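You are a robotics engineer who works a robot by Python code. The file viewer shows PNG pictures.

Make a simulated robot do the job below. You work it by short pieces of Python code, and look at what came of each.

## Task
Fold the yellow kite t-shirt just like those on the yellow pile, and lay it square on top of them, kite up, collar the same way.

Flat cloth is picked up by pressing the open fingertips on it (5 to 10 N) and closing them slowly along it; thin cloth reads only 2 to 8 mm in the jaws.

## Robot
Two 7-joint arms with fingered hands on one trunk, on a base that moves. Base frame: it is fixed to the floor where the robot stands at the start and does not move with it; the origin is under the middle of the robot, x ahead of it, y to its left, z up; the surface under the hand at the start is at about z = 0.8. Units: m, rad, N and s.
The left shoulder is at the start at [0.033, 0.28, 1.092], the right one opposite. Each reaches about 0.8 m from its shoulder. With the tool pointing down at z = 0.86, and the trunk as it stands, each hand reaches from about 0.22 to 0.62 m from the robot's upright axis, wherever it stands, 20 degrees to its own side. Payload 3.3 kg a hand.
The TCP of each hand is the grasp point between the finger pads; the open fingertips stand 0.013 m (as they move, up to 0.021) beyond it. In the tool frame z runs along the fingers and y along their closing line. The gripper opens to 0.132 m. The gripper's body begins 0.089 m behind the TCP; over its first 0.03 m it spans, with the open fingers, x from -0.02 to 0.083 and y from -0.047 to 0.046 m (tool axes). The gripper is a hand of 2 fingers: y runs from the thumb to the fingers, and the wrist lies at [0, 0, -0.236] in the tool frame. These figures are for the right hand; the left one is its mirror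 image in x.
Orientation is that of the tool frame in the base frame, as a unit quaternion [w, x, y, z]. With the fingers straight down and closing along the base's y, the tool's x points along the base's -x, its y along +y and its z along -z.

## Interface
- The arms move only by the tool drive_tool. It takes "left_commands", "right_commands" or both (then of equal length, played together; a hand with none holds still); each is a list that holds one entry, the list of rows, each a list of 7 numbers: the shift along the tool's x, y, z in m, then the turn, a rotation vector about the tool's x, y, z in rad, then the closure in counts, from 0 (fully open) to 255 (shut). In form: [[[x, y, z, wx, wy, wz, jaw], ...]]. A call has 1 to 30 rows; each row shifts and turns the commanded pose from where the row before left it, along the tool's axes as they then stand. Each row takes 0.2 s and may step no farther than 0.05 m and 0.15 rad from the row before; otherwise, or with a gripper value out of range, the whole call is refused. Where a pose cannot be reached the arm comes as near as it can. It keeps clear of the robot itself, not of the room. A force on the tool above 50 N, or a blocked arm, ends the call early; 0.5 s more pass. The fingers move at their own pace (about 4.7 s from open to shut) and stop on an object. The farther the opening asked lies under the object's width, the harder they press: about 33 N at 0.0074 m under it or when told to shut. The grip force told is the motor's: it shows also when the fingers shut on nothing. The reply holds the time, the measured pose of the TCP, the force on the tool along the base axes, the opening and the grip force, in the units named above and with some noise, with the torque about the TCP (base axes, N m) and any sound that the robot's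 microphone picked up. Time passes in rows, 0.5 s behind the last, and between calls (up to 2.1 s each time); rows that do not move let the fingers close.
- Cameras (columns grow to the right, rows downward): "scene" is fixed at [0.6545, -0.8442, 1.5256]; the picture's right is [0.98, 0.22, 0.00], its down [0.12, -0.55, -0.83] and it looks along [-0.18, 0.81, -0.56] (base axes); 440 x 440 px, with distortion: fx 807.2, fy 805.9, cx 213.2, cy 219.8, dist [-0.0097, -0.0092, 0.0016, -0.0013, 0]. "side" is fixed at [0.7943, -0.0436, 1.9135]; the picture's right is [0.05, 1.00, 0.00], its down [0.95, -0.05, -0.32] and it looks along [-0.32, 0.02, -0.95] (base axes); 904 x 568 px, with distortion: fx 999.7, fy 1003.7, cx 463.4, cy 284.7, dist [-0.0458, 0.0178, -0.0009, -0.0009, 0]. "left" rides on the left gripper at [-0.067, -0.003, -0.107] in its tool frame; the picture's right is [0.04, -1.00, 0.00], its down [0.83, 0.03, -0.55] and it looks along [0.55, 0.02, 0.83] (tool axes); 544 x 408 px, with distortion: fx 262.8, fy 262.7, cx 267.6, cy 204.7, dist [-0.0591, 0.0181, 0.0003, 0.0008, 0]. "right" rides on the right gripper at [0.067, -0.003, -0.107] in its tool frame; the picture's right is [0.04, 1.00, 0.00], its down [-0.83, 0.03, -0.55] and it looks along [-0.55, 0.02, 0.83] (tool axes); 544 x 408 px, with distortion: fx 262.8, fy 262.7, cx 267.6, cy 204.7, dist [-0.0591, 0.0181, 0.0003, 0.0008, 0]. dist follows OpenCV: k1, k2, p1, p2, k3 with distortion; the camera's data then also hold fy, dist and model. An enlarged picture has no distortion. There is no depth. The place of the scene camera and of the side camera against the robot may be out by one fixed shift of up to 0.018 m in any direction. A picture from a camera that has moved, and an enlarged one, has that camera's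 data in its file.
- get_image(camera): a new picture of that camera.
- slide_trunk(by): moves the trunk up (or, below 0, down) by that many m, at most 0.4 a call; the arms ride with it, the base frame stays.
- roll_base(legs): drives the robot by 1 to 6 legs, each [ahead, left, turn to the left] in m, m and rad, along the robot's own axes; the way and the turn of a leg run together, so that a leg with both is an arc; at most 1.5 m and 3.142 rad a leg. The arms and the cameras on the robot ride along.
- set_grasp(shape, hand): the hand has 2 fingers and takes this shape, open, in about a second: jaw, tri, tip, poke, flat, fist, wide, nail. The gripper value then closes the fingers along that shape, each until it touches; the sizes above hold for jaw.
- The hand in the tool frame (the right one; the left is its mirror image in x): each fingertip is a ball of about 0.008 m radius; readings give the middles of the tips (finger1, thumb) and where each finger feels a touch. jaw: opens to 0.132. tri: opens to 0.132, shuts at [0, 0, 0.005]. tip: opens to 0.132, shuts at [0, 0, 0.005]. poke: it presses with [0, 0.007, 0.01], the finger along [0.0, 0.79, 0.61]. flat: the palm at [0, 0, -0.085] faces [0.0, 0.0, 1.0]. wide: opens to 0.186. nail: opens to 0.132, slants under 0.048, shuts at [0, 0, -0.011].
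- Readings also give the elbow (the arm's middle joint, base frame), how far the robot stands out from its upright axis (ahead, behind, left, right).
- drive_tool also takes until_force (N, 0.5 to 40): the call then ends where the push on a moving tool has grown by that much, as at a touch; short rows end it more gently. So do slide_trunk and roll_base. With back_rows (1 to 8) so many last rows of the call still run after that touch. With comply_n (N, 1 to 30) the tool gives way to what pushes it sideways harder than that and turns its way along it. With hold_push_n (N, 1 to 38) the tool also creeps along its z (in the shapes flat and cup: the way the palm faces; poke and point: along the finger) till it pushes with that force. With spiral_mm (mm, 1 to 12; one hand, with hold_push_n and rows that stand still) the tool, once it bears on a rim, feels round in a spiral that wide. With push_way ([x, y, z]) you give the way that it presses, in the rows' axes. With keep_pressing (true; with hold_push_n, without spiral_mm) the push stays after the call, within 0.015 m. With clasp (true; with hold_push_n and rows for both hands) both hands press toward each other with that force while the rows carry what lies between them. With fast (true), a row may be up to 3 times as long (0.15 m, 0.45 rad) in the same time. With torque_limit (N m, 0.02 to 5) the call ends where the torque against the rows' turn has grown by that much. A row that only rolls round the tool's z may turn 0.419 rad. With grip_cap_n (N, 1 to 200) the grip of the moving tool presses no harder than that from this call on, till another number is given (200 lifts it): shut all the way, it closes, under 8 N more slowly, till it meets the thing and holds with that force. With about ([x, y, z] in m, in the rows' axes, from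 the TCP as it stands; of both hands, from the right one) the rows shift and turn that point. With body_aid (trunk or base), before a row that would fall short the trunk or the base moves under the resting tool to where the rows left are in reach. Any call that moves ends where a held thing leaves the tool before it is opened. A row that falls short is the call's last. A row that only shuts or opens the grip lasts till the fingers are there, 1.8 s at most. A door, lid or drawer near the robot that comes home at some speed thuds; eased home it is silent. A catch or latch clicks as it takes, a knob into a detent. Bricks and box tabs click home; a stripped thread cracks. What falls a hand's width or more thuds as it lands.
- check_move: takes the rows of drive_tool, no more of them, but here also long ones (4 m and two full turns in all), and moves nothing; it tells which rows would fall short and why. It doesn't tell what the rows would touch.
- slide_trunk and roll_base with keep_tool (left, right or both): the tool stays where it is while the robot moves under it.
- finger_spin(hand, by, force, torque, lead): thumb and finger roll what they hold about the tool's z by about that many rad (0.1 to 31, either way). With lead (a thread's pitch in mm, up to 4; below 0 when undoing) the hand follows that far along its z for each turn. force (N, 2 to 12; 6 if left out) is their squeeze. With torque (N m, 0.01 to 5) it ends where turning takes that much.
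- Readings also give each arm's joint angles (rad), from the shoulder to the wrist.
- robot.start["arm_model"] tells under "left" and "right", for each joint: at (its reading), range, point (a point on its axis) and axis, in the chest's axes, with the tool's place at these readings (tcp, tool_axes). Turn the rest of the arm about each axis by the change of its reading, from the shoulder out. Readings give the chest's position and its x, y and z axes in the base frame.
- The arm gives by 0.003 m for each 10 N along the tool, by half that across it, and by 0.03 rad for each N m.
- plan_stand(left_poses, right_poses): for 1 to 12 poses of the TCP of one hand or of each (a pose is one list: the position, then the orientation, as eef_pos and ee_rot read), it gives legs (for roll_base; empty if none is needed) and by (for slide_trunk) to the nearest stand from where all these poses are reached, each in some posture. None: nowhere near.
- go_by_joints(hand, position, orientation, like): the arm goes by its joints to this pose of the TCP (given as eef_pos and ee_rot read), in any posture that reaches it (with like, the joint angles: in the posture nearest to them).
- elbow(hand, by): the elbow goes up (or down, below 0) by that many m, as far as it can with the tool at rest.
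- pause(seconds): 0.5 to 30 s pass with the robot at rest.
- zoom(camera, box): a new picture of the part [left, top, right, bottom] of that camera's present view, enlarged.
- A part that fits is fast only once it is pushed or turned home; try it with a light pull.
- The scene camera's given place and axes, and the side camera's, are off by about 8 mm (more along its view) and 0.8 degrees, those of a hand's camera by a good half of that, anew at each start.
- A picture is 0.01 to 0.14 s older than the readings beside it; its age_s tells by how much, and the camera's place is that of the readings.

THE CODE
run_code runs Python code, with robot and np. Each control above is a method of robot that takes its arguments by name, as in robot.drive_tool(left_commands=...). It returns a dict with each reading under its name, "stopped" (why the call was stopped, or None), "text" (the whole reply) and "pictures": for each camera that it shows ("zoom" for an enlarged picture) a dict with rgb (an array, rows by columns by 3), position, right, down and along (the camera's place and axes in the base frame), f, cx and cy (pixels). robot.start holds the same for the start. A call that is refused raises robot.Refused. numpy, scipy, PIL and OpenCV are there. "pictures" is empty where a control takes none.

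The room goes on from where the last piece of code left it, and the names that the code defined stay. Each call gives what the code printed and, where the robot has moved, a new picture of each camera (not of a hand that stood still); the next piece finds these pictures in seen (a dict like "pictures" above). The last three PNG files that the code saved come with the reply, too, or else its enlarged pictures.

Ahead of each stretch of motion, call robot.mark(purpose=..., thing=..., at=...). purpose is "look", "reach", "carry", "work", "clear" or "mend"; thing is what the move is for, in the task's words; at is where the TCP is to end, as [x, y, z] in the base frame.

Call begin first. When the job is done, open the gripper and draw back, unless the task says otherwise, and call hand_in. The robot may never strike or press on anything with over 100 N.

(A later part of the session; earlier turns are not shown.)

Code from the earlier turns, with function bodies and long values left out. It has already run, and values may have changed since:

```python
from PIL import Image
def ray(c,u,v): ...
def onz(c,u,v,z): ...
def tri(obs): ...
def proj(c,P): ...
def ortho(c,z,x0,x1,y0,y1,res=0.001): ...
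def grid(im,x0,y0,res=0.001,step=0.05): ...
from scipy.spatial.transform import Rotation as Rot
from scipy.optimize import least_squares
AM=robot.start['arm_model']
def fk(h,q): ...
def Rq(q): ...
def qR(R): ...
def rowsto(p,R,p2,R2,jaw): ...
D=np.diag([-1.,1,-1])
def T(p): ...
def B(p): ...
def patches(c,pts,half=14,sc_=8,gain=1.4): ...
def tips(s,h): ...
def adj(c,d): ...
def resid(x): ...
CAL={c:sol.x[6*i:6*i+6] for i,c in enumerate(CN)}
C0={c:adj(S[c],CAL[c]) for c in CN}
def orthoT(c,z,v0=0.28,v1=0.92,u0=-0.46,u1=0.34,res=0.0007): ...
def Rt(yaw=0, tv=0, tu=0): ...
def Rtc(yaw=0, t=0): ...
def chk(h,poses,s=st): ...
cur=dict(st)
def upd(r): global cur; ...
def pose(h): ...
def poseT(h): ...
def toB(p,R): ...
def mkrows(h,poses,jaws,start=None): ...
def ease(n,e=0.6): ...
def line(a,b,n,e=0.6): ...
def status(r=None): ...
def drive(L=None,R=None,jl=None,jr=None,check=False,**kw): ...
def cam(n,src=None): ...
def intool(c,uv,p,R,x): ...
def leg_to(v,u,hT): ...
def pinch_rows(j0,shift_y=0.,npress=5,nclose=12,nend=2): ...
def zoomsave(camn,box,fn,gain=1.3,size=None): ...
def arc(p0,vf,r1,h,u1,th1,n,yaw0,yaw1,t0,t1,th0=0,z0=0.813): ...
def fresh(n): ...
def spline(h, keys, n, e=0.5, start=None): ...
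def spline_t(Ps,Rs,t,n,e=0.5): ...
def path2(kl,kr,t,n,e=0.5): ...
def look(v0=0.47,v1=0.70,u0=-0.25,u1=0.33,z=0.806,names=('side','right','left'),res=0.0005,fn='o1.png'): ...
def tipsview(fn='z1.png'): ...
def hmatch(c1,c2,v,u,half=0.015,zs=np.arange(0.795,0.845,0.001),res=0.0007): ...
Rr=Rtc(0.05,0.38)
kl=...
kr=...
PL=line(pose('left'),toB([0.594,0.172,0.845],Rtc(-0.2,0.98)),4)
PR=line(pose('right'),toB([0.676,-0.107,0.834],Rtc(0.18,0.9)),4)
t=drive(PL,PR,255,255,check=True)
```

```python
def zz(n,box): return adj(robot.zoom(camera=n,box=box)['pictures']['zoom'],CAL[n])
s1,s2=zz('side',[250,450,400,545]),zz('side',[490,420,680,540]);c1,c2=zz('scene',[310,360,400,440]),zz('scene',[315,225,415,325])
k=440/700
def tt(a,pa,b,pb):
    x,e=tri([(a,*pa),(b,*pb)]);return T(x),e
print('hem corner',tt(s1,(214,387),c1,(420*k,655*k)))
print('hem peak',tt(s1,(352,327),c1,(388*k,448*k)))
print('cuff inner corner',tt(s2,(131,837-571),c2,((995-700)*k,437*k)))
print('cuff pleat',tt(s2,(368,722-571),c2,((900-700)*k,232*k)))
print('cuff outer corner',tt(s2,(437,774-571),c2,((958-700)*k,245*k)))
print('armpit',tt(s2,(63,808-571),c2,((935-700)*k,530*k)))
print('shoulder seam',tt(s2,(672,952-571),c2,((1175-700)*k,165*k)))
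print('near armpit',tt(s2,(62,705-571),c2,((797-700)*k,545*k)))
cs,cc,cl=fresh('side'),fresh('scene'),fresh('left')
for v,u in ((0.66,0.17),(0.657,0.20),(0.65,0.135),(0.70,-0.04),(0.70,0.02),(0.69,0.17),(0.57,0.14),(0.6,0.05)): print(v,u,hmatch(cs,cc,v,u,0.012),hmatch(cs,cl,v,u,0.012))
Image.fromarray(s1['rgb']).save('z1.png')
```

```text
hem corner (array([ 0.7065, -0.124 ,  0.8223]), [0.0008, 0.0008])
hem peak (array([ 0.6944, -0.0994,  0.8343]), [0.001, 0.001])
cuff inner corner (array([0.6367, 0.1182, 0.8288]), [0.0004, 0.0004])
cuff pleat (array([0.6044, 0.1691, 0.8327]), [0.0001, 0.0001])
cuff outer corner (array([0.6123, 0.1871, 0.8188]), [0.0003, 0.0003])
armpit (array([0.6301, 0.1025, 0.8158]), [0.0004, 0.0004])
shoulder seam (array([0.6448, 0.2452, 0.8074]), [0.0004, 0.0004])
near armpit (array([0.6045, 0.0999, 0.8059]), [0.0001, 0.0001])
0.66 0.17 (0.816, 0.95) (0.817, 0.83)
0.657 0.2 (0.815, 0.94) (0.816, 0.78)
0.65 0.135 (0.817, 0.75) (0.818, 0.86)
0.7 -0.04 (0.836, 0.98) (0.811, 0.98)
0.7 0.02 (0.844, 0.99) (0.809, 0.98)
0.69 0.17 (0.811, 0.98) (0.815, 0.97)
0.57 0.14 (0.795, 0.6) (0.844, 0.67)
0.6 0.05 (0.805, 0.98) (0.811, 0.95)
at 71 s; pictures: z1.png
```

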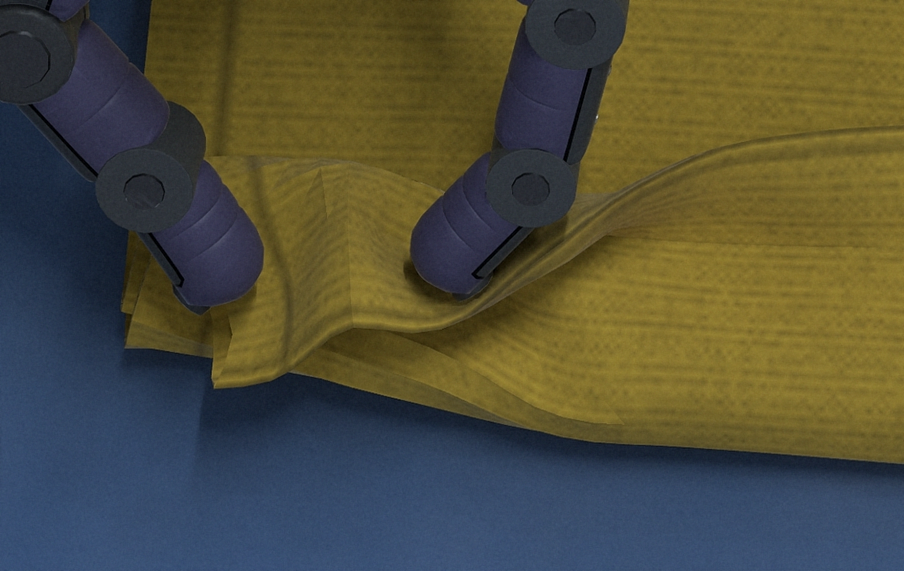

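```python
kl=[([0.62,0.171,0.853],Rtc(-0.05,0.72)),([0.647,0.168,0.848],Rtc(0.25,0.42)),([0.648,0.167,0.834],Rtc(0.35,0.32)),([0.60,0.149,0.833],Rtc(0.38,0.2)),([0.548,0.128,0.831],Rtc(0.4,0.08))]
kr=[([0.69,-0.107,0.848],Rtc(0.16,0.75)),([0.715,-0.105,0.853],Rtc(0.14,0.55)),([0.727,-0.103,0.848],Rtc(0.12,0.42)),([0.728,-0.103,0.838],Rtc(0.12,0.36)),([0.728,-0.103,0.830],Rtc(0.12,0.33))]
PL,PR=path2(kl,kr,[0.16,0.36,0.48,0.73,1],19,0.3)
t=drive(PL,PR,200,232,check=True)
if 'short' not in t:
    robot.mark(purpose='work',thing='far cuff of the yellow kite t-shirt',at=list(map(float,PL[-1][0])))
    r=drive(PL,PR,200,[200]*4+[232]*15);status()
    look(0.48,0.76,z=0.813,names=('side',),res=0.0005)
```

```text
every row is in reach
left fingertips at the last pose, as now bent (base frame): [[0.554, 0.06, 0.826], [0.566, 0.014, 0.826]]
right fingertips at the last pose, as now bent (base frame): [[0.704, -0.2, 0.826], [0.701, -0.242, 0.827]]
t 76.1 stopped None base [0.1496, -0.038, -0.166] chest [0.1687, -0.0435, 1.0922]
left T [0.5461 0.1281 0.831 ] z-axis [ 0.07  0.03 -1.  ] F [ 0.3  0.1 -0.3] gap 0.0281 grip 0.1 elbow [0.46  0.306 1.194] 
   q [2.03, 0.236, -1.93, 1.841, -1.246, 0.227, -1.159] tips [[0.0, 0.0224, 0.0045], [-0.0001, -0.0231, 0.0049]]
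right T [ 0.7282 -0.1018  0.8305] z-axis [ 0.32  0.04 -0.95] F [0.3 0.4 0.1] gap 0.0119 grip 0.0 elbow [ 0.468 -0.243  1.156] 
   q [1.909, -0.101, -2.119, 0.958, -1.045, 0.269, 1.028] tips [[-0.0007, 0.013, 0.0055], [0.0001, -0.0144, 0.0052]]
at 76 s; pictures: scene, right, left, side, o1.png
```

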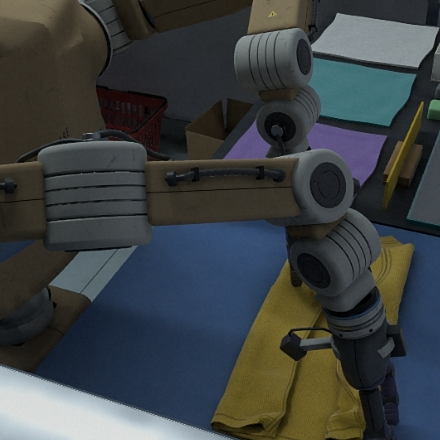

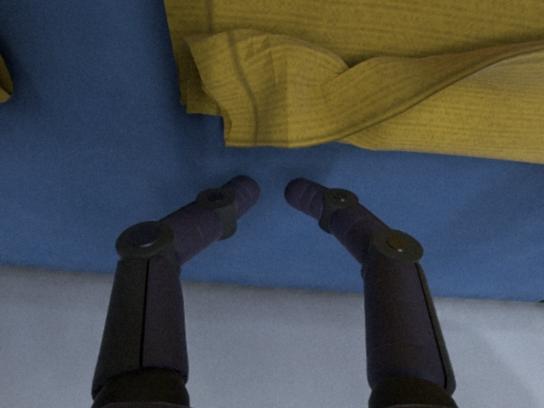

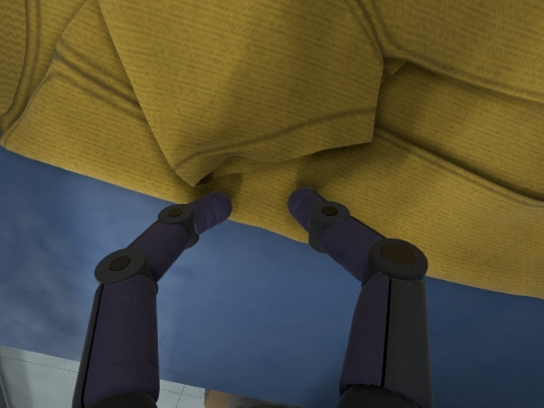

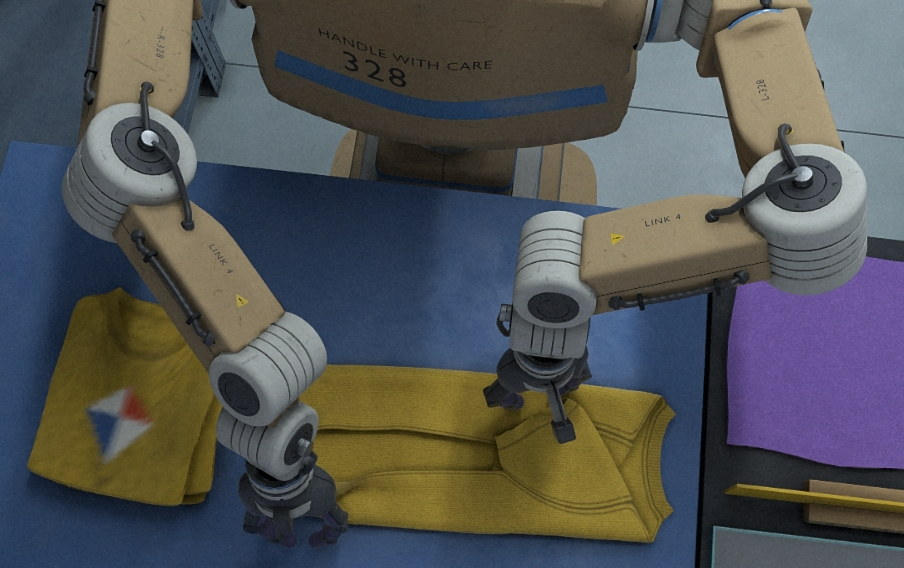

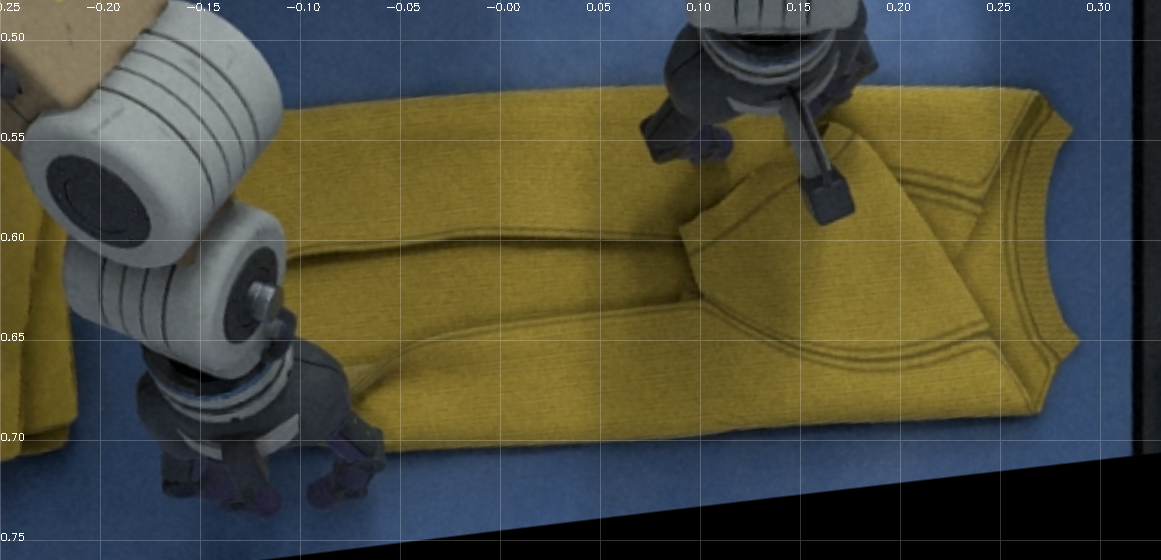

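```python
PL,_=path2([([0.553,0.118,0.848],Rtc(0.6,0.05)),([0.605,0.066,0.85],Rtc(1.45,0)),([0.612,0.058,0.838],Rtc(1.6,0)),([0.612,0.058,0.8172],Rtc(1.6,0))],None,[0.2,0.65,0.8,1],13,0.3)
t=drive(PL,None,71,None,check=True)
if 'short' not in t:
    robot.mark(purpose='reach',thing='middle of the yellow kite t-shirt, to hold it',at=list(map(float,PL[-1][0])))
    r=drive(PL,None,71,None);status()
    _,PR=path2(None,[([0.69,-0.107,0.830],Rtc(0.12,0.22)),([0.655,-0.116,0.828],Rtc(0.12,0.12)),([0.618,-0.127,0.8275],Rtc(0.12,0.03))],[0.34,0.66,1],12,0.3)
    t=drive(None,PR,None,232,check=True)
    if 'short' not in t and r['stopped'] is None:
        robot.mark(purpose='work',thing='far hem corner of the yellow kite t-shirt',at=list(map(float,PR[-1][0])))
        r=drive(None,PR,None,232);status()
        look(0.48,0.76,z=0.81,names=('side','right'),res=0.0005)
```

```text
every row is in reach
left fingertips at the last pose, as now bent (base frame): [[0.591, -0.04, 0.812], [0.636, -0.046, 0.812]]
Traceback (most recent call last):
  File "code42", line 6, in <module>
    r=drive(PL,None,71,None);status()
  File "code11", line 34, in drive
    r=upd(robot.drive_tool(**a,**kw));return r
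          ~~~~~~~~~~~~~~~~^^^^^^^^^^
Refused: row 4 steps farther than a row can; nothing moved
at 76 s; pictures: scene, side
```

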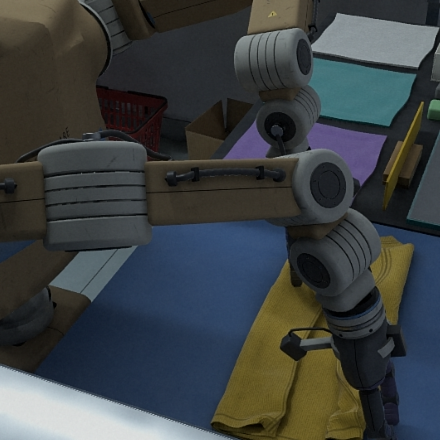

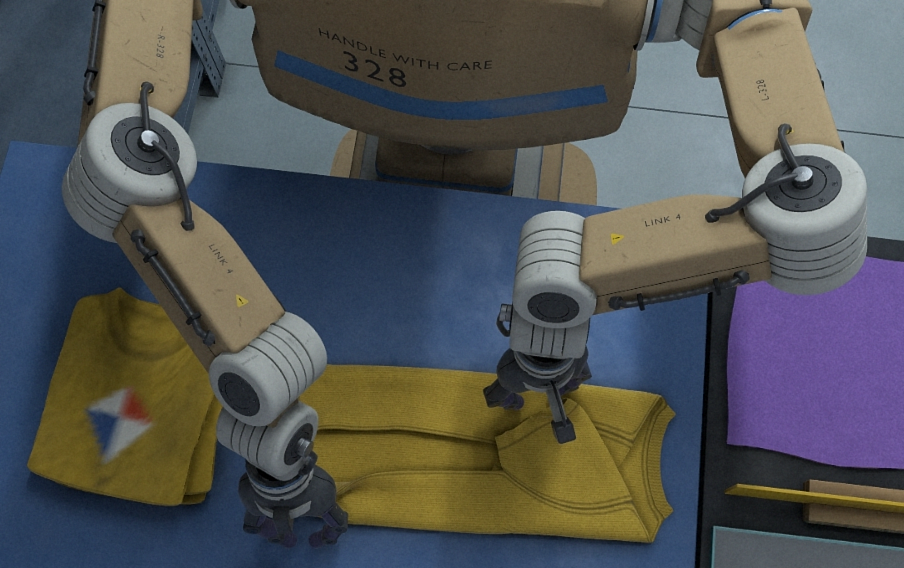

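```python
def maxstep(h,P):
    a=np.array(mkrows(h,P,[0]*len(P)));return np.linalg.norm(a[:,:3],axis=1).max().round(3),np.linalg.norm(a[:,3:6],axis=1).max().round(3)
PL,_=path2([([0.553,0.118,0.848],Rtc(0.68,0.05)),([0.605,0.066,0.85],Rtc(1.38,0)),([0.612,0.058,0.838],Rtc(1.6,0)),([0.612,0.058,0.8172],Rtc(1.6,0))],None,[0.2,0.65,0.8,1],14,0.3)
print(maxstep('left',PL))
robot.mark(purpose='reach',thing='middle of the yellow kite t-shirt, to hold it',at=list(map(float,PL[-1][0])))
r=drive(PL,None,71,None);status()
_,PR=path2(None,[([0.69,-0.107,0.830],Rtc(0.12,0.22)),([0.655,-0.116,0.828],Rtc(0.12,0.12)),([0.618,-0.127,0.8275],Rtc(0.12,0.03))],[0.34,0.66,1],12,0.3)
t=drive(None,PR,None,232,check=True)
if 'short' not in t and r['stopped'] is None:
    robot.mark(purpose='work',thing='far hem corner of the yellow kite t-shirt',at=list(map(float,PR[-1][0])))
    r=drive(None,PR,None,232);status()
    look(0.48,0.76,z=0.81,names=('side','right'),res=0.0005)
```

```text
(np.float64(0.017), np.float64(0.13))
t 80.0 stopped None base [0.1496, -0.038, -0.166] chest [0.1687, -0.044, 1.0925]
left T [0.6123 0.0579 0.8168] z-axis [-0.  0. -1.] F [ 0.5 -0.7  2.4] gap 0.0931 grip 0.0 elbow [0.465 0.207 1.168] 
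   q [1.951, -0.108, -2.072, 1.157, -1.197, 0.496, -0.267] tips [[0.0001, 0.0562, 0.0056], [0.0003, -0.056, 0.004]]
right T [ 0.7282 -0.1022  0.8305] z-axis [ 0.32  0.04 -0.95] F [-0.   0.7 -0.2] gap 0.0119 grip 0.0 elbow [ 0.468 -0.243  1.156] 
   q [1.909, -0.099, -2.119, 0.96, -1.045, 0.267, 1.028] tips [[-0.0007, 0.013, 0.0055], [0.0001, -0.0144, 0.0052]]
every row is in reach
right fingertips at the last pose, as now bent (base frame): [[0.589, -0.213, 0.822], [0.588, -0.242, 0.822]]
t 83.0 stopped None base [0.1496, -0.038, -0.166] chest [0.1685, -0.0442, 1.0926]
left T [0.6124 0.0581 0.8172] z-axis [-0.  0. -1.] F [ 0.6 -0.2  3.6] gap 0.0974 grip 2.2 elbow [0.465 0.207 1.169] 
   q [1.951, -0.108, -2.073, 1.154, -1.197, 0.497, -0.267] tips [[-0.0004, 0.0563, 0.006], [-0.0001, -0.0559, 0.0048]]
right T [ 0.6173 -0.1271  0.8277] z-axis [ 0.04  0.01 -1.  ] F [0.  0.3 0.6] gap 0.0119 grip 0.0 elbow [ 0.467 -0.282  1.178] 
   q [1.972, 0.04, -2.018, 1.307, -1.218, 0.398, 1.15] tips [[-0.0007, 0.013, 0.0055], [0.0001, -0.0144, 0.0052]]
at 83 s; pictures: scene, right, left, side, o1.png
```

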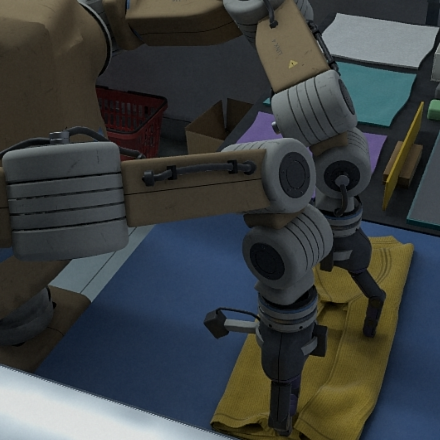

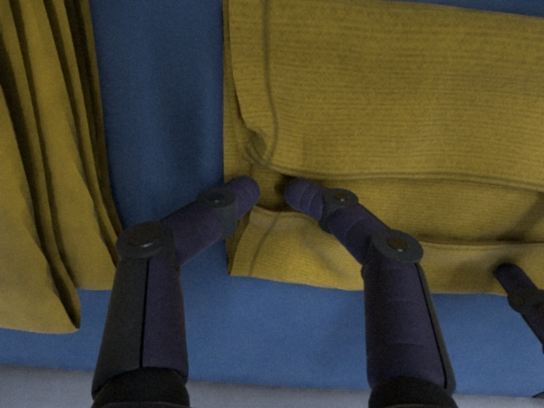

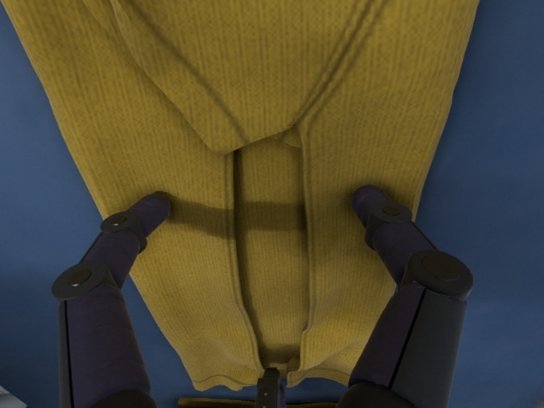

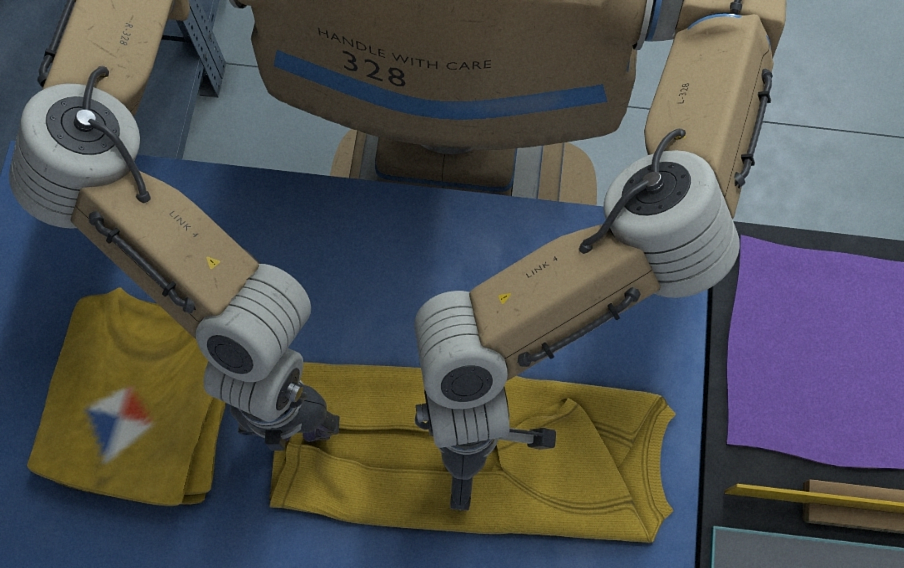

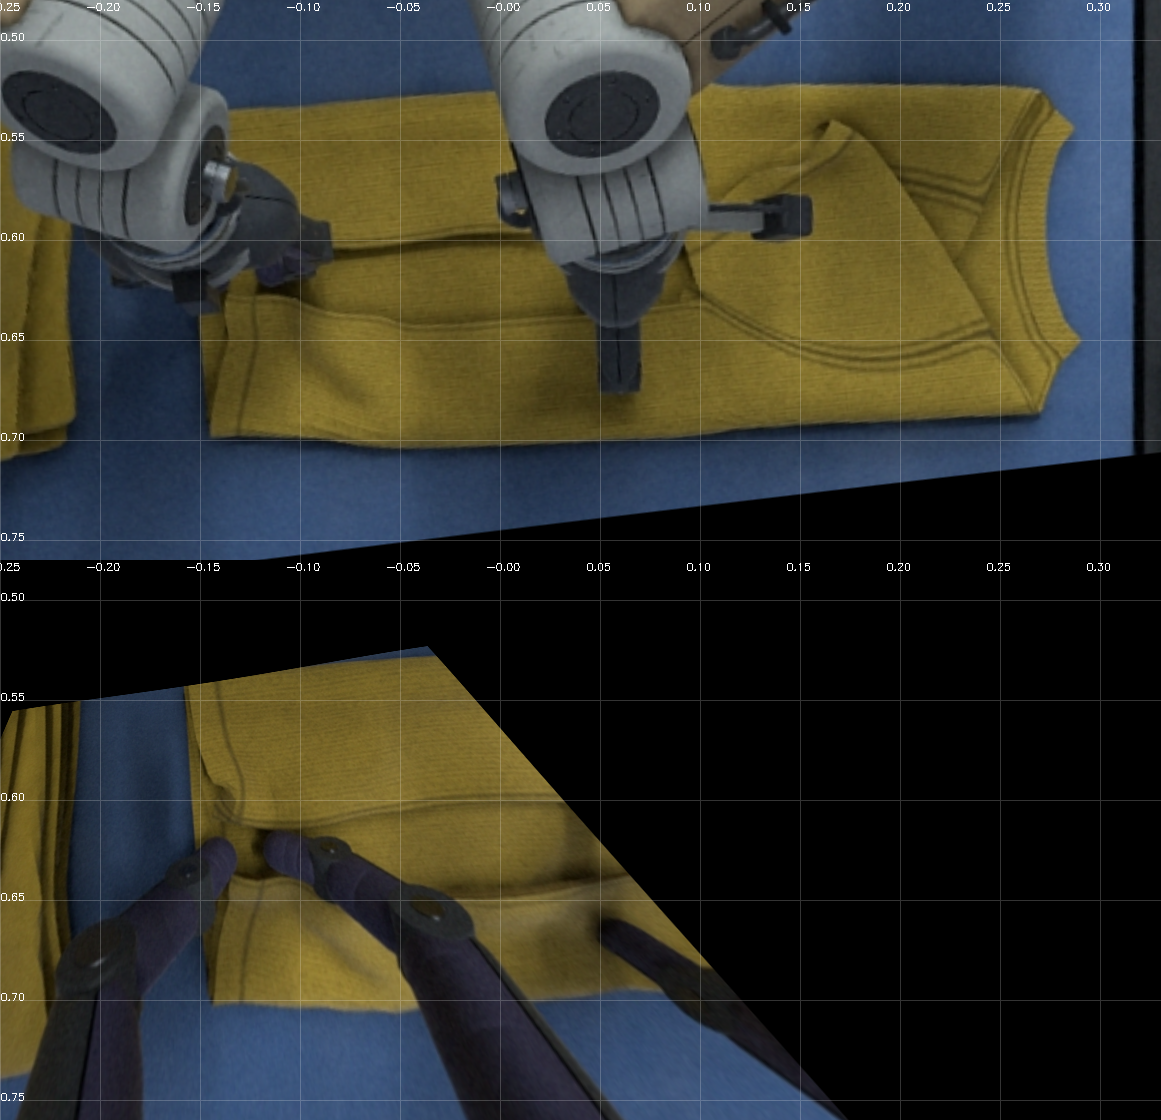

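```python
def R1(tu,th,yaw=0.): return Rot.from_rotvec([0,-th,0]).as_matrix()@Rot.from_rotvec([0,0,yaw]).as_matrix()@Rot.from_rotvec([tu,0,0]).as_matrix()@Rot.from_rotvec([0,0,np.pi/2]).as_matrix()@D
CP=np.array([0.0175,0,1.0922]);CR=Rot.from_rotvec([0,0.0674,0]).as_matrix()
def chestT(base):
    v,u,h,dz=base;Rz=Rot.from_rotvec([0,0,h]).as_matrix();return np.array([v,u,dz])+Rz@CP,Rz@CR
def ik(h,p,R,base,q0,w=0.02):
    c,Rc=chestT(base);pc=Rc.T@(np.array(p)-c);Rr=Rc.T@R;lo,hi=np.array(AM[h]['range']).T
    def f(q):
        a,b,_=fk(h,q);return np.concatenate([(a-pc),0.2*Rot.from_matrix(b@Rr.T).as_rotvec(),w*0.1*(q-q0)])
    s=least_squares(f,np.clip(q0,lo+0.04,hi-0.04),bounds=(lo+0.03,hi-0.03),max_nfev=40)
    a,b,pts=fk(h,s.x);return s.x,np.linalg.norm(s.fun[:6]),[c+Rc@x for x in pts]
def emul(base,KL,KR):
    x,y,hh=cur['robot x, y, heading'];Rn=Rot.from_rotvec([0,0,hh]).as_matrix();Rb=Rot.from_rotvec([0,0,base[2]]).as_matrix();o=np.array([base[0],base[1],base[3]])
    f=lambda K:[(np.array([x,y,0])+Rn@Rb.T@(np.array(p)-o),Rn@Rb.T@R) for p,R in K]
    t=robot.check_move(left_commands=[mkrows('left',f(KL),[255]*len(KL))],right_commands=[mkrows('right',f(KR),[255]*len(KR))])['text']
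    return [l[:330] for l in t.split('\n') if 'fingertips' not in l]
TRJ=[(0.50,1.28,1.2),(0.58,1.22,1.2),(0.70,1.08,1.2),(0.66,1.03,1.1),(0.58,0.96,0.95),(0.535,0.905,0.8)]
def lay(lL=-0.65,lR=0.2,uc=-0.301,hw=0.058,trj=TRJ): return [([v,uc+hw,z],R1(lL,th)) for v,z,th in trj],[([v,uc-hw,z],R1(lR,th)) for v,z,th in trj]
for base in ((0.154,-0.013,0,0),(0.154,-0.013,-0.3,0),(0.12,-0.10,0,0),(0.10,-0.08,-0.2,0),(0.10,-0.05,-0.35,0),(0.10,-0.13,0,0)):
    KL,KR=lay();print('BASE',base,emul(base,KL,KR))
    for h,K in(('left',KL),('right',KR)):
        q=np.array(cur[h+'_joint angles']);o=[]
        for p,R in K:
            q,e,pts=ik(h,p,R,base,q);o.append('%.3f e(%.2f %.2f %.2f)'%(e,*pts[3]))
        print('  ',h,' | '.join(o))
for uv in ((160,160),(200,62),(85,150),(125,0)):
    p,r_=ray(C0['side'],*uv);p,r_=T(p),T(r_);print(uv,p+r_*(-0.58-p[1])/r_[1])
```

```text
BASE (0.154, -0.013, 0, 0) ["left hand would fall short: row 2, 3, 4, 5, 6 (row 2: the arm would meet the robot's body; short by 0.053 m and 0.0 rad; the last pose is in reach with the trunk moved by 0.1 m; with body_aid the robot looks for a place from which the rows are in reach)", 'right hand would fall short: row 1, 2, 6 (row 1: joint 1, 5 at its end (1 is at the shoulder); short by 0.15 m and 0.541 rad; the last pose is in reach with the trunk moved by 0.05 m; with body_aid the robot looks for a place from which the rows are in reach)']
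   left 0.000 e(0.28 0.14 1.34) | 0.000 e(0.34 0.14 1.31) | 0.000 e(0.42 0.14 1.20) | 0.000 e(0.43 0.14 1.20) | 0.000 e(0.44 0.14 1.16) | 0.000 e(0.45 0.14 1.09)
   right 0.033 e(0.21 -0.57 1.19) | 0.000 e(0.24 -0.56 1.20) | 0.000 e(0.28 -0.56 1.15) | 0.000 e(0.26 -0.57 1.14) | 0.003 e(0.22 -0.58 1.11) | 0.016 e(0.20 -0.59 1.09)
BASE (0.154, -0.013, -0.3, 0) ['every row is in reach']
   left 0.000 e(0.33 0.13 1.35) | 0.000 e(0.39 0.14 1.33) | 0.000 e(0.48 0.13 1.26) | 0.000 e(0.48 0.12 1.25) | 0.000 e(0.47 0.08 1.23) | 0.000 e(0.47 0.06 1.20)
   right 0.000 e(0.11 -0.53 1.26) | 0.000 e(0.16 -0.53 1.24) | 0.000 e(0.25 -0.52 1.19) | 0.000 e(0.23 -0.54 1.18) | 0.000 e(0.19 -0.56 1.16) | 0.000 e(0.18 -0.56 1.15)
BASE (0.12, -0.1, 0, 0) ['right hand would fall short: row 6 (row 6: joint 3, 4 at its end (1 is at the shoulder); short by 0.042 m and 0.087 rad; the last pose is in reach with the trunk moved by 0.05 m; with body_aid the robot looks for a place from which the rows are in reach)']
   left 0.000 e(0.29 0.14 1.35) | 0.000 e(0.34 0.14 1.31) | 0.000 e(0.41 0.13 1.22) | 0.000 e(0.41 0.13 1.21) | 0.000 e(0.42 0.12 1.20) | 0.000 e(0.43 0.12 1.18)
   right 0.006 e(0.20 -0.60 1.28) | 0.000 e(0.25 -0.60 1.26) | 0.000 e(0.32 -0.60 1.19) | 0.000 e(0.31 -0.61 1.18) | 0.000 e(0.30 -0.62 1.18) | 0.014 e(0.29 -0.60 1.23)
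BASE (0.1, -0.08, -0.2, 0) ['every row is in reach']
   left 0.000 e(0.31 0.14 1.35) | 0.000 e(0.37 0.14 1.32) | 0.000 e(0.44 0.14 1.23) | 0.000 e(0.44 0.13 1.22) | 0.000 e(0.45 0.11 1.21) | 0.000 e(0.45 0.10 1.19)
   right 0.000 e(0.12 -0.57 1.29) | 0.000 e(0.18 -0.57 1.27) | 0.000 e(0.27 -0.55 1.21) | 0.000 e(0.26 -0.57 1.20) | 0.000 e(0.23 -0.59 1.19) | 0.000 e(0.23 -0.59 1.18)
BASE (0.1, -0.05, -0.35, 0) ['every row is in reach']
   left 0.000 e(0.33 0.13 1.36) | 0.000 e(0.39 0.14 1.33) | 0.000 e(0.47 0.14 1.25) | 0.000 e(0.47 0.13 1.24) | 0.000 e(0.47 0.09 1.22) | 0.000 e(0.47 0.08 1.20)
   right 0.000 e(0.08 -0.53 1.30) | 0.000 e(0.14 -0.52 1.28) | 0.000 e(0.24 -0.50 1.21) | 0.000 e(0.22 -0.52 1.20) | 0.000 e(0.19 -0.55 1.20) | 0.000 e(0.19 -0.55 1.19)
BASE (0.1, -0.13, 0, 0) ['every row is in reach']
   left 0.000 e(0.28 0.14 1.35) | 0.000 e(0.33 0.14 1.31) | 0.000 e(0.40 0.13 1.21) | 0.000 e(0.40 0.13 1.20) | 0.000 e(0.41 0.13 1.19) | 0.000 e(0.41 0.12 1.17)
   right 0.000 e(0.20 -0.60 1.30) | 0.000 e(0.25 -0.60 1.28) | 0.000 e(0.32 -0.60 1.21) | 0.000 e(0.32 -0.61 1.20) | 0.000 e(0.31 -0.61 1.20) | 0.000 e(0.32 -0.61 1.21)
(160, 160) [ 0.0503 -0.58    0.2262]
(200, 62) [-0.2109 -0.58    0.1418]
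(85, 150) [ 0.1817 -0.58    0.5308]
(125, 0) [-0.0875 -0.58    0.533 ]
at 83 s; pictures: scene, side
```

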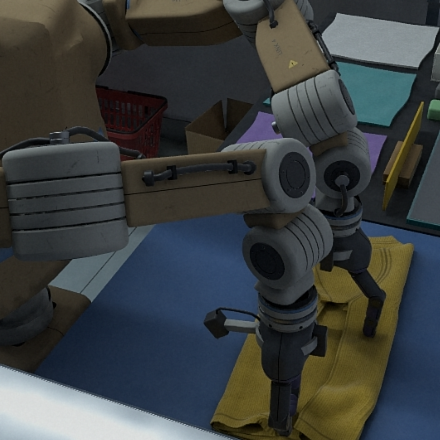

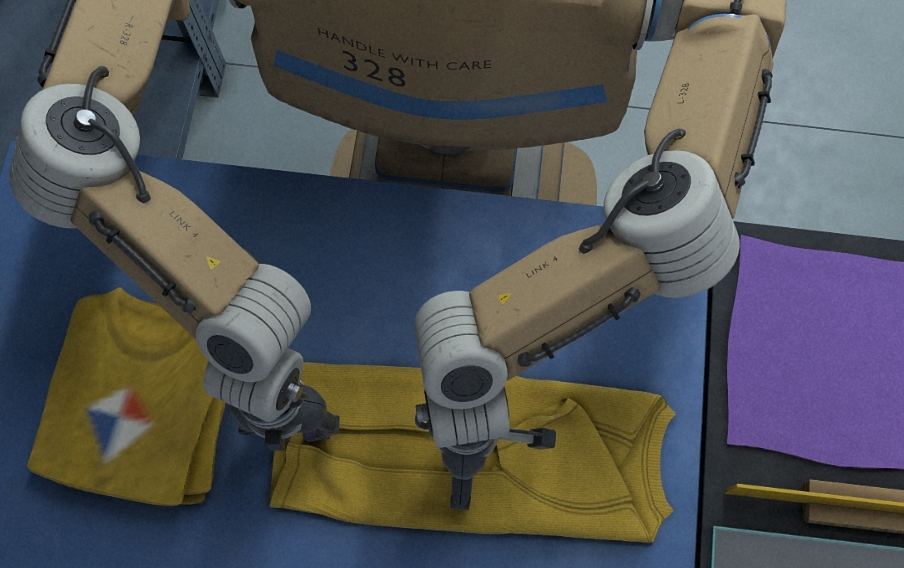

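```python
QN={h:np.array(AM[h]['at']) for h in('left','right')}
b0=(0.154,-0.013,0,0)
def ikn(h,p,R,base,q0):
    qn=QN[h].copy();qn[6]=q0[6];qn[5]=q0[5]
    c,Rc=chestT(base);pc=Rc.T@(np.array(p)-c);Rr=Rc.T@R;lo,hi=np.array(AM[h]['range']).T;W=np.array([1,1,1,0.3,1,0.05,0.05])
    def f(q):
        a,b,_=fk(h,q);return np.concatenate([(a-pc),0.2*Rot.from_matrix(b@Rr.T).as_rotvec(),0.003*W*(q-qn)])
    s=least_squares(f,np.clip(q0,lo+0.04,hi-0.04),bounds=(lo+0.03,hi-0.03),max_nfev=80)
    a,b,pts=fk(h,s.x);return s.x,np.linalg.norm(s.fun[:6]),[c+Rc@x for x in pts]
for h,p,R,obs in (('left',[0.808,0.175,0.855],Rtc(-0.48,0.75),(0.457,0.369,1.149)),('left',[0.612,0.1665,0.857],Rtc(-0.22,1.02),(0.457,0.357,1.165)),('right',[0.687,-0.104,0.8375],Rtc(0.18,0.9),(0.47,-0.311,1.165)),('right',[0.532,-0.109,0.824],Rtc(-0.33,0.05),(0.46,-0.292,1.197))):
    q,e,pts=ikn(h,p,R,b0,np.array(cur[h+'_joint angles']));print(h,round(e,4),pts[3],obs)
for base in ((0.11,0.01,-0.45,0),(0.08,0.0,-0.4,0),(0.12,0.02,-0.55,0),(0.08,0.02,-0.5,0.05)):
    KL,KR=lay(-0.68,0.0);print('BASE',base,emul(base,KL,KR))
    for h,K in(('left',KL),('right',KR)):
        q=np.array(cur[h+'_joint angles']);q[6]=0;o=[]
        for p,R in K:
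            q,e,pts=ikn(h,p,R,base,q);o.append('%.3f e(%.2f %.2f %.2f)'%(e,*pts[3]))
        print('  ',h,' | '.join(o))
for v in (0.675,0.66):
    print('pickup',v,emul(b0,[([v,-0.017,0.86],R1(-0.68,0)),([v,-0.017,0.811],R1(-0.68,0)),([0.63,-0.017,1.05],R1(-0.68,0.7)),([0.62,-0.017,1.28],R1(-0.68,1.15))],[([v,-0.133,0.86],R1(0,0)),([v,-0.133,0.813],R1(0,0)),([0.63,-0.133,1.05],R1(0,0.7)),([0.62,-0.133,1.28],R1(0,1.15))]))
q,e,pts=ikn('right',[0.67,-0.425,0.854],R1(-0.3,0.2),b0,np.array([2,0.3,-2.1,1.3,-1,0.4,0]));print(e,pts[3],pts[5],q)
```

```text
left 0.0001 [0.4576 0.3714 1.1345] (0.457, 0.369, 1.149)
left 0.0003 [0.4526 0.3498 1.184 ] (0.457, 0.357, 1.165)
right 0.0 [ 0.4688 -0.3023  1.1713] (0.47, -0.311, 1.165)
right 0.0 [ 0.4512 -0.2797  1.2177] (0.46, -0.292, 1.197)
BASE (0.11, 0.01, -0.45, 0) ['every row is in reach']
   left 0.000 e(0.32 0.15 1.36) | 0.000 e(0.39 0.15 1.33) | 0.000 e(0.49 0.14 1.25) | 0.000 e(0.48 0.13 1.24) | 0.000 e(0.46 0.09 1.23) | 0.000 e(0.46 0.07 1.21)
   right 0.000 e(0.05 -0.45 1.31) | 0.000 e(0.12 -0.45 1.29) | 0.000 e(0.23 -0.43 1.21) | 0.000 e(0.21 -0.45 1.20) | 0.000 e(0.18 -0.47 1.20) | 0.000 e(0.17 -0.48 1.20)
BASE (0.08, 0.0, -0.4, 0) ['every row is in reach']
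   left 0.000 e(0.30 0.15 1.35) | 0.000 e(0.37 0.15 1.32) | 0.000 e(0.46 0.14 1.23) | 0.000 e(0.46 0.14 1.23) | 0.000 e(0.44 0.11 1.22) | 0.000 e(0.44 0.09 1.20)
   right 0.000 e(0.06 -0.46 1.31) | 0.000 e(0.12 -0.45 1.29) | 0.000 e(0.23 -0.42 1.20) | 0.000 e(0.21 -0.45 1.20) | 0.000 e(0.18 -0.48 1.20) | 0.000 e(0.18 -0.48 1.20)
BASE (0.12, 0.02, -0.55, 0) ['every row is in reach']
   left 0.000 e(0.34 0.14 1.36) | 0.000 e(0.41 0.14 1.34) | 0.000 e(0.51 0.13 1.26) | 0.000 e(0.50 0.12 1.25) | 0.000 e(0.47 0.07 1.24) | 0.000 e(0.47 0.05 1.22)
   right 0.000 e(0.04 -0.43 1.31) | 0.000 e(0.11 -0.43 1.28) | 0.000 e(0.22 -0.40 1.20) | 0.000 e(0.20 -0.42 1.20) | 0.000 e(0.16 -0.46 1.20) | 0.000 e(0.16 -0.46 1.19)
BASE (0.08, 0.02, -0.5, 0.05) ['every row is in reach']
   left 0.000 e(0.33 0.14 1.40) | 0.000 e(0.40 0.14 1.36) | 0.000 e(0.48 0.14 1.27) | 0.000 e(0.48 0.12 1.26) | 0.000 e(0.46 0.09 1.24) | 0.000 e(0.46 0.07 1.22)
   right 0.000 e(0.04 -0.45 1.34) | 0.000 e(0.11 -0.44 1.31) | 0.000 e(0.22 -0.39 1.21) | 0.000 e(0.20 -0.42 1.21) | 0.000 e(0.17 -0.45 1.21) | 0.000 e(0.16 -0.46 1.20)
pickup 0.675 ['every row is in reach']
pickup 0.66 ['every row is in reach']
1.4730313250595044e-05 [ 0.4329 -0.4101  1.1995] [ 0.6252 -0.3551  1.0753] [ 2.1234  0.4806 -2.3779  1.3661 -1.1918  0.1837 -0.7369]
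at 83 s; pictures: scene, side
```

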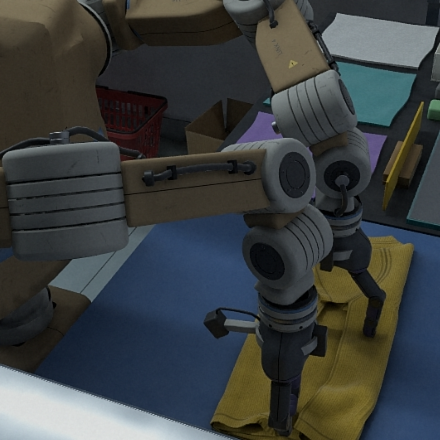

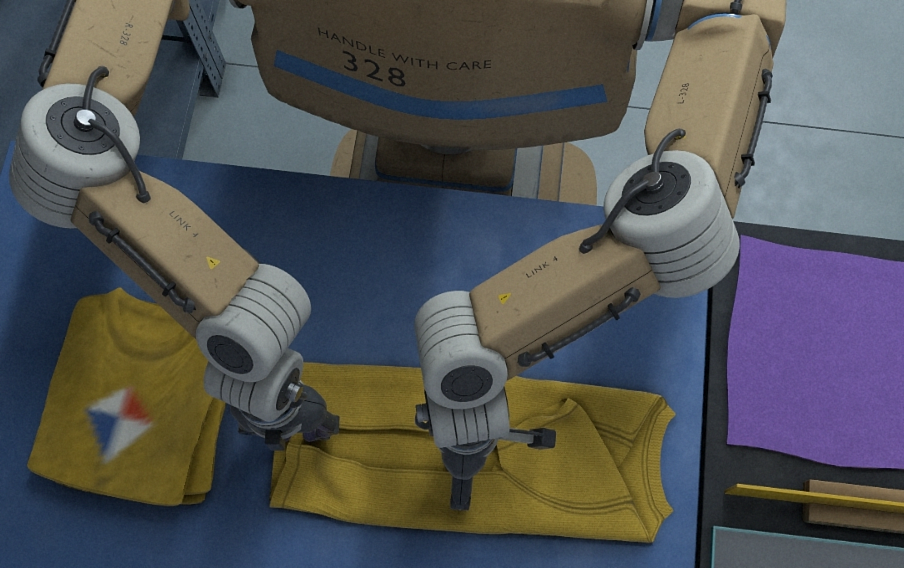

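```python
p0,R0=poseT('left');PL=[toB(p0,R0)]*3
for s in ease(21,0.6):
    PL.append(toB([p0[0]+(0.502-p0[0])*s,p0[1]+(-0.075-p0[1])*s**1.8,0.8168],Rot.from_rotvec([0,0,np.radians(-92)*s]).as_matrix()@R0))
Rp=R1(-0.3,0.2)
_,PR=path2(None,[([0.618,-0.13,0.885],Rtc(0.25,0.05)),([0.635,-0.22,0.915],Rtc(0.7,0.1)),([0.66,-0.39,0.91],R1(-0.25,0.2,-0.15)),([0.668,-0.426,0.885],Rp),([0.668,-0.426,0.856],Rp)],[0.15,0.38,0.72,0.86,1],24,0.3)
print(maxstep('left',PL),maxstep('right',PR))
t=drive(PL,PR,71,240,check=True)
if 'short' not in t:
    robot.mark(purpose='work',thing='yellow kite t-shirt, turned collar-away for the half fold',at=list(map(float,PL[-1][0])))
    r=drive(PL,PR,71,240);status()
    Image.fromarray(orthoT(fresh('side'),0.81,0.26,0.78,-0.46,0.15,0.0006)).save('o1.png')
```

```text
(np.float64(0.012), np.float64(0.103)) (np.float64(0.028), np.float64(0.111))
left hand would fall short: row 19, 20, 21, 22, 23, 24 (row 19: the arm would meet the robot's body; short by 0.006 m and 0.035 rad; no clear posture reaches the last pose from here; it does with the base 0.0 m ahead and -0.1 to the left; it does with the tool turned by [-0.262, 0.052, 0.0] rad about the base axes; with body_aid the robot looks for a place from which the rows are in reach)
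left fingertips at the last pose, as now bent (base frame): [[0.493, -0.102, 0.81], [0.474, -0.212, 0.811]]
right fingertips at the last pose, as now bent (base frame): [[0.576, -0.529, 0.848], [0.604, -0.534, 0.853]]
at 83 s; pictures: scene, side
```

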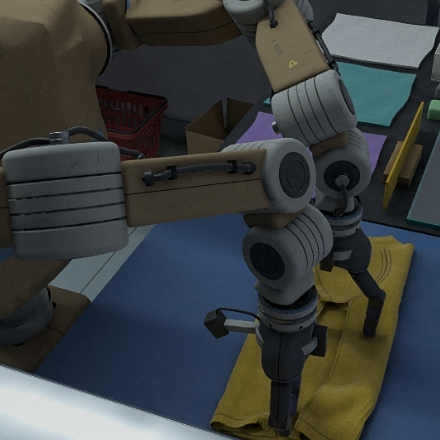

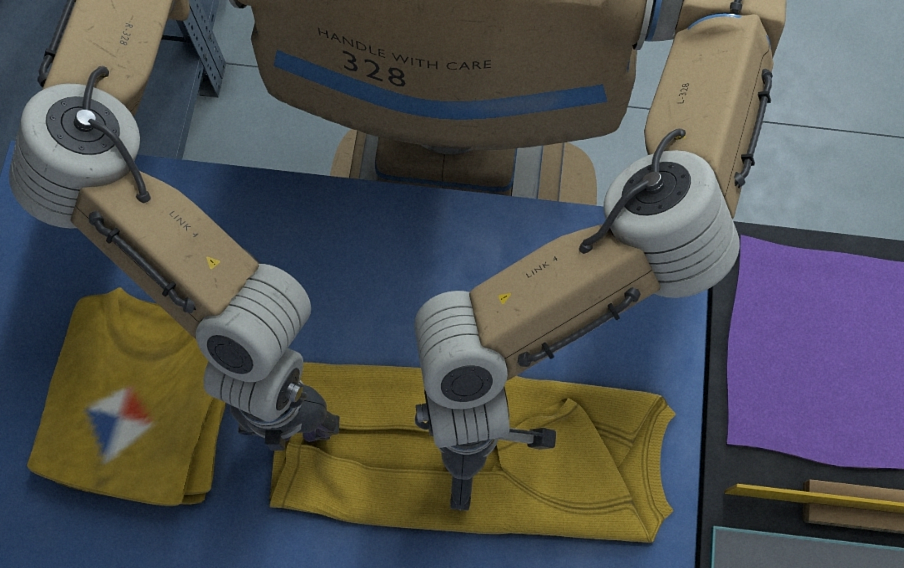

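```python
cu=-0.06
print(emul(b0,[([0.675,cu+0.058,0.86],R1(-0.68,0)),([0.675,cu+0.058,0.811],R1(-0.68,0))],[([0.675,cu-0.058,0.86],R1(0,0)),([0.675,cu-0.058,0.813],R1(0,0))]))
PL=[toB(p0,R0)]*3
for s in ease(21,0.6):
    PL.append(toB([p0[0]+(0.504-p0[0])*s,p0[1]+(cu-p0[1])*s**1.8,0.8168],Rot.from_rotvec([0,0,np.radians(-92)*s]).as_matrix()@R0@Rot.from_rotvec([0,0.15*s*s,0]).as_matrix()))
print(T(PL[-1][1][:,2]))
t=drive(PL,PR,71,240,check=True)
if 'short' not in t:
    robot.mark(purpose='work',thing='yellow kite t-shirt, turned collar-away for the half fold',at=list(map(float,PL[-1][0])))
    r=drive(PL,PR,71,240);status()
    Image.fromarray(orthoT(fresh('side'),0.81,0.26,0.78,-0.46,0.15,0.0006)).save('o1.png')
```

```text
['every row is in reach']
[-0.1481  0.0032 -0.989 ]
left hand would fall short: row 20, 21, 22, 23, 24 (row 20: the arm would meet the robot's body; short by 0.004 m and 0.035 rad; the last pose is in reach with the trunk moved by -0.3 m; with body_aid the robot looks for a place from which the rows are in reach)
left fingertips at the last pose, as now bent (base frame): [[0.496, -0.087, 0.81], [0.477, -0.198, 0.811]]
right fingertips at the last pose, as now bent (base frame): [[0.576, -0.529, 0.848], [0.604, -0.534, 0.853]]
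at 83 s; pictures: scene, side
```

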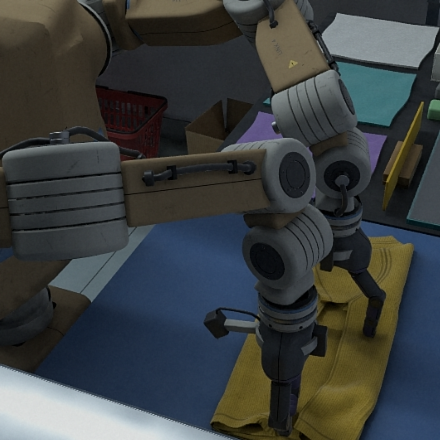

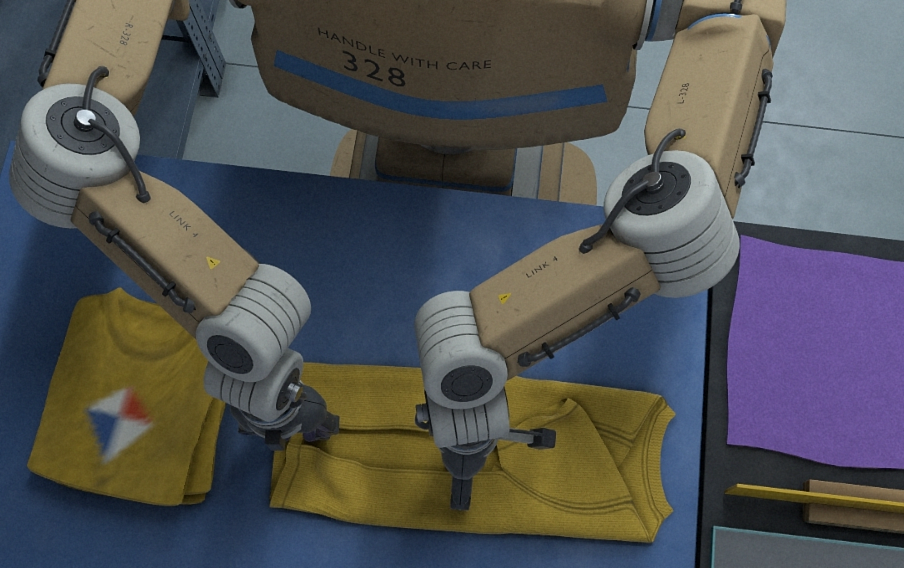

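```python
def turnpath(cv,cu,lean=0.):
    PL=[toB(p0,R0)]*3
    for s in ease(21,0.6):
        PL.append(toB([p0[0]+(cv-p0[0])*s,p0[1]+(cu-p0[1])*s**1.8,0.8168],Rot.from_rotvec([0,0,np.radians(-92)*s]).as_matrix()@R0@Rot.from_rotvec([0,lean*s*s,0]).as_matrix()))
    return PL
for cu,lean in ((-0.045,0),(-0.035,0),(-0.025,0),(-0.045,-0.15)):
    t=robot.check_move(left_commands=[mkrows('left',turnpath(0.502,cu,lean),[71]*24)],right_commands=[mkrows('right',PR,[240]*24)])['text'].split('\n')[0][:150]
    print(cu,lean,t)
    for lr in (0,0.1):
        print('   pick',lr,emul(b0,[([0.675,cu+0.058,0.86],R1(-0.68,0)),([0.675,cu+0.058,0.811],R1(-0.68,0))],[([0.675,cu-0.058,0.86],R1(lr,0)),([0.675,cu-0.058,0.813],R1(lr,0))]))
```

```text
-0.045 0 left hand would fall short: row 22 (row 22: the arm would meet the robot's body; short by 0.006 m and 0.052 rad; the last pose is in reach with the tr
   pick 0 ["right hand would fall short: row 1, 2 (row 1: the arm would meet the robot's body; short by 0.006 m and 0.122 rad; the last pose is in reach with the trunk moved by -0.05 m; with body_aid the robot looks for a place from which the rows are in reach)"]
   pick 0.1 ['every row is in reach']
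-0.035 0 every row is in reach
   pick 0 ["right hand would fall short: row 1, 2 (row 1: the arm would meet the robot's body; short by 0.012 m and 0.244 rad; another posture of the arm reaches the last pose; with body_aid the robot looks for a place from which the rows are in reach)"]
   pick 0.1 ['every row is in reach']
-0.025 0 every row is in reach
   pick 0 ["right hand would fall short: row 1, 2 (row 1: the arm would meet the robot's body; short by 0.019 m and 0.349 rad; another posture of the arm reaches the last pose; with body_aid the robot looks for a place from which the rows are in reach)"]
   pick 0.1 ['every row is in reach']
-0.045 -0.15 left hand would fall short: row 21 (row 21: the arm would meet the robot's body; short by 0.008 m and 0.07 rad; the last pose is in reach with the tru
   pick 0 ["right hand would fall short: row 1, 2 (row 1: the arm would meet the robot's body; short by 0.006 m and 0.122 rad; the last pose is in reach with the trunk moved by -0.05 m; with body_aid the robot looks for a place from which the rows are in reach)"]
   pick 0.1 ['every row is in reach']
at 83 s; pictures: scene, side
```

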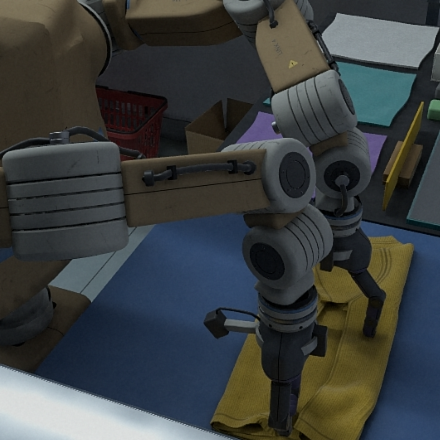

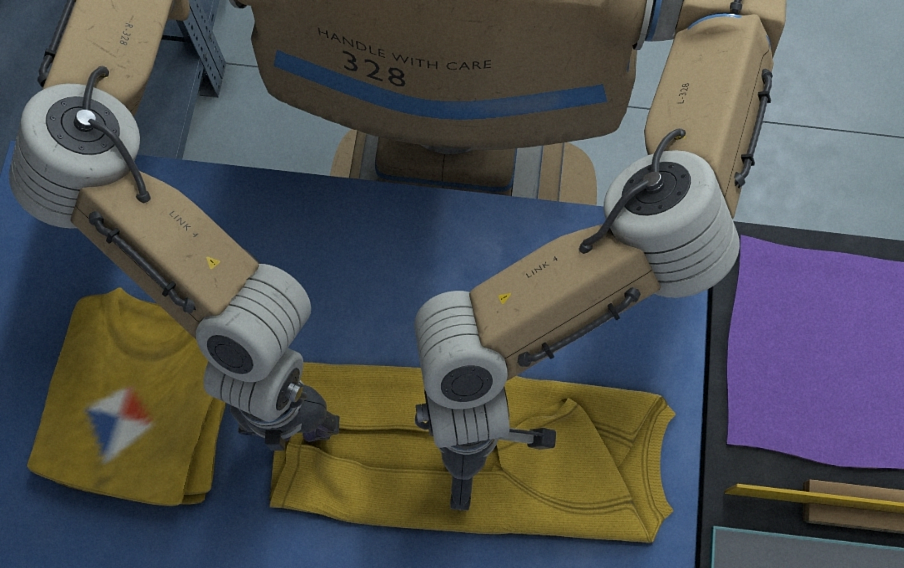

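```python
PL=turnpath(0.501,-0.033)
t=drive(PL,PR,71,240,check=True)
if 'short' not in t:
    robot.mark(purpose='work',thing='yellow kite t-shirt, turned collar-away for the half fold',at=list(map(float,PL[-1][0])))
    r=drive(PL,PR,71,240);status()
    Image.fromarray(orthoT(fresh('side'),0.81,0.26,0.78,-0.46,0.15,0.0006)).save('o1.png')
```

```text
every row is in reach
left fingertips at the last pose, as now bent (base frame): [[0.498, -0.06, 0.81], [0.479, -0.171, 0.811]]
right fingertips at the last pose, as now bent (base frame): [[0.576, -0.529, 0.848], [0.604, -0.534, 0.853]]
t 89.5 stopped None base [0.1496, -0.038, -0.166] chest [0.1679, -0.0454, 1.0914]
left T [ 0.5009 -0.0336  0.8168] z-axis [ 0.01  0.   -1.  ] F [0.9 0.3 4.3] gap 0.0528 grip 0.8 elbow [0.449 0.162 1.179] 
   q [1.997, -0.265, -1.894, 1.471, -1.19, 0.374, -1.393] tips [[0.0008, 0.0338, 0.005], [-0.0006, -0.0327, 0.0048]]
right T [ 0.6685 -0.4262  0.8556] z-axis [ 0.18 -0.29 -0.94] F [-0.5  0.3 -0.3] gap 0.0079 grip 0.0 elbow [ 0.43  -0.417  1.2  ] 
   q [2.131, 0.497, -2.335, 1.395, -1.236, 0.164, -0.731] tips [[0.0003, 0.0103, 0.0046], [0.0003, -0.0124, 0.0048]]
at 90 s; pictures: scene, right, left, side, o1.png
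```

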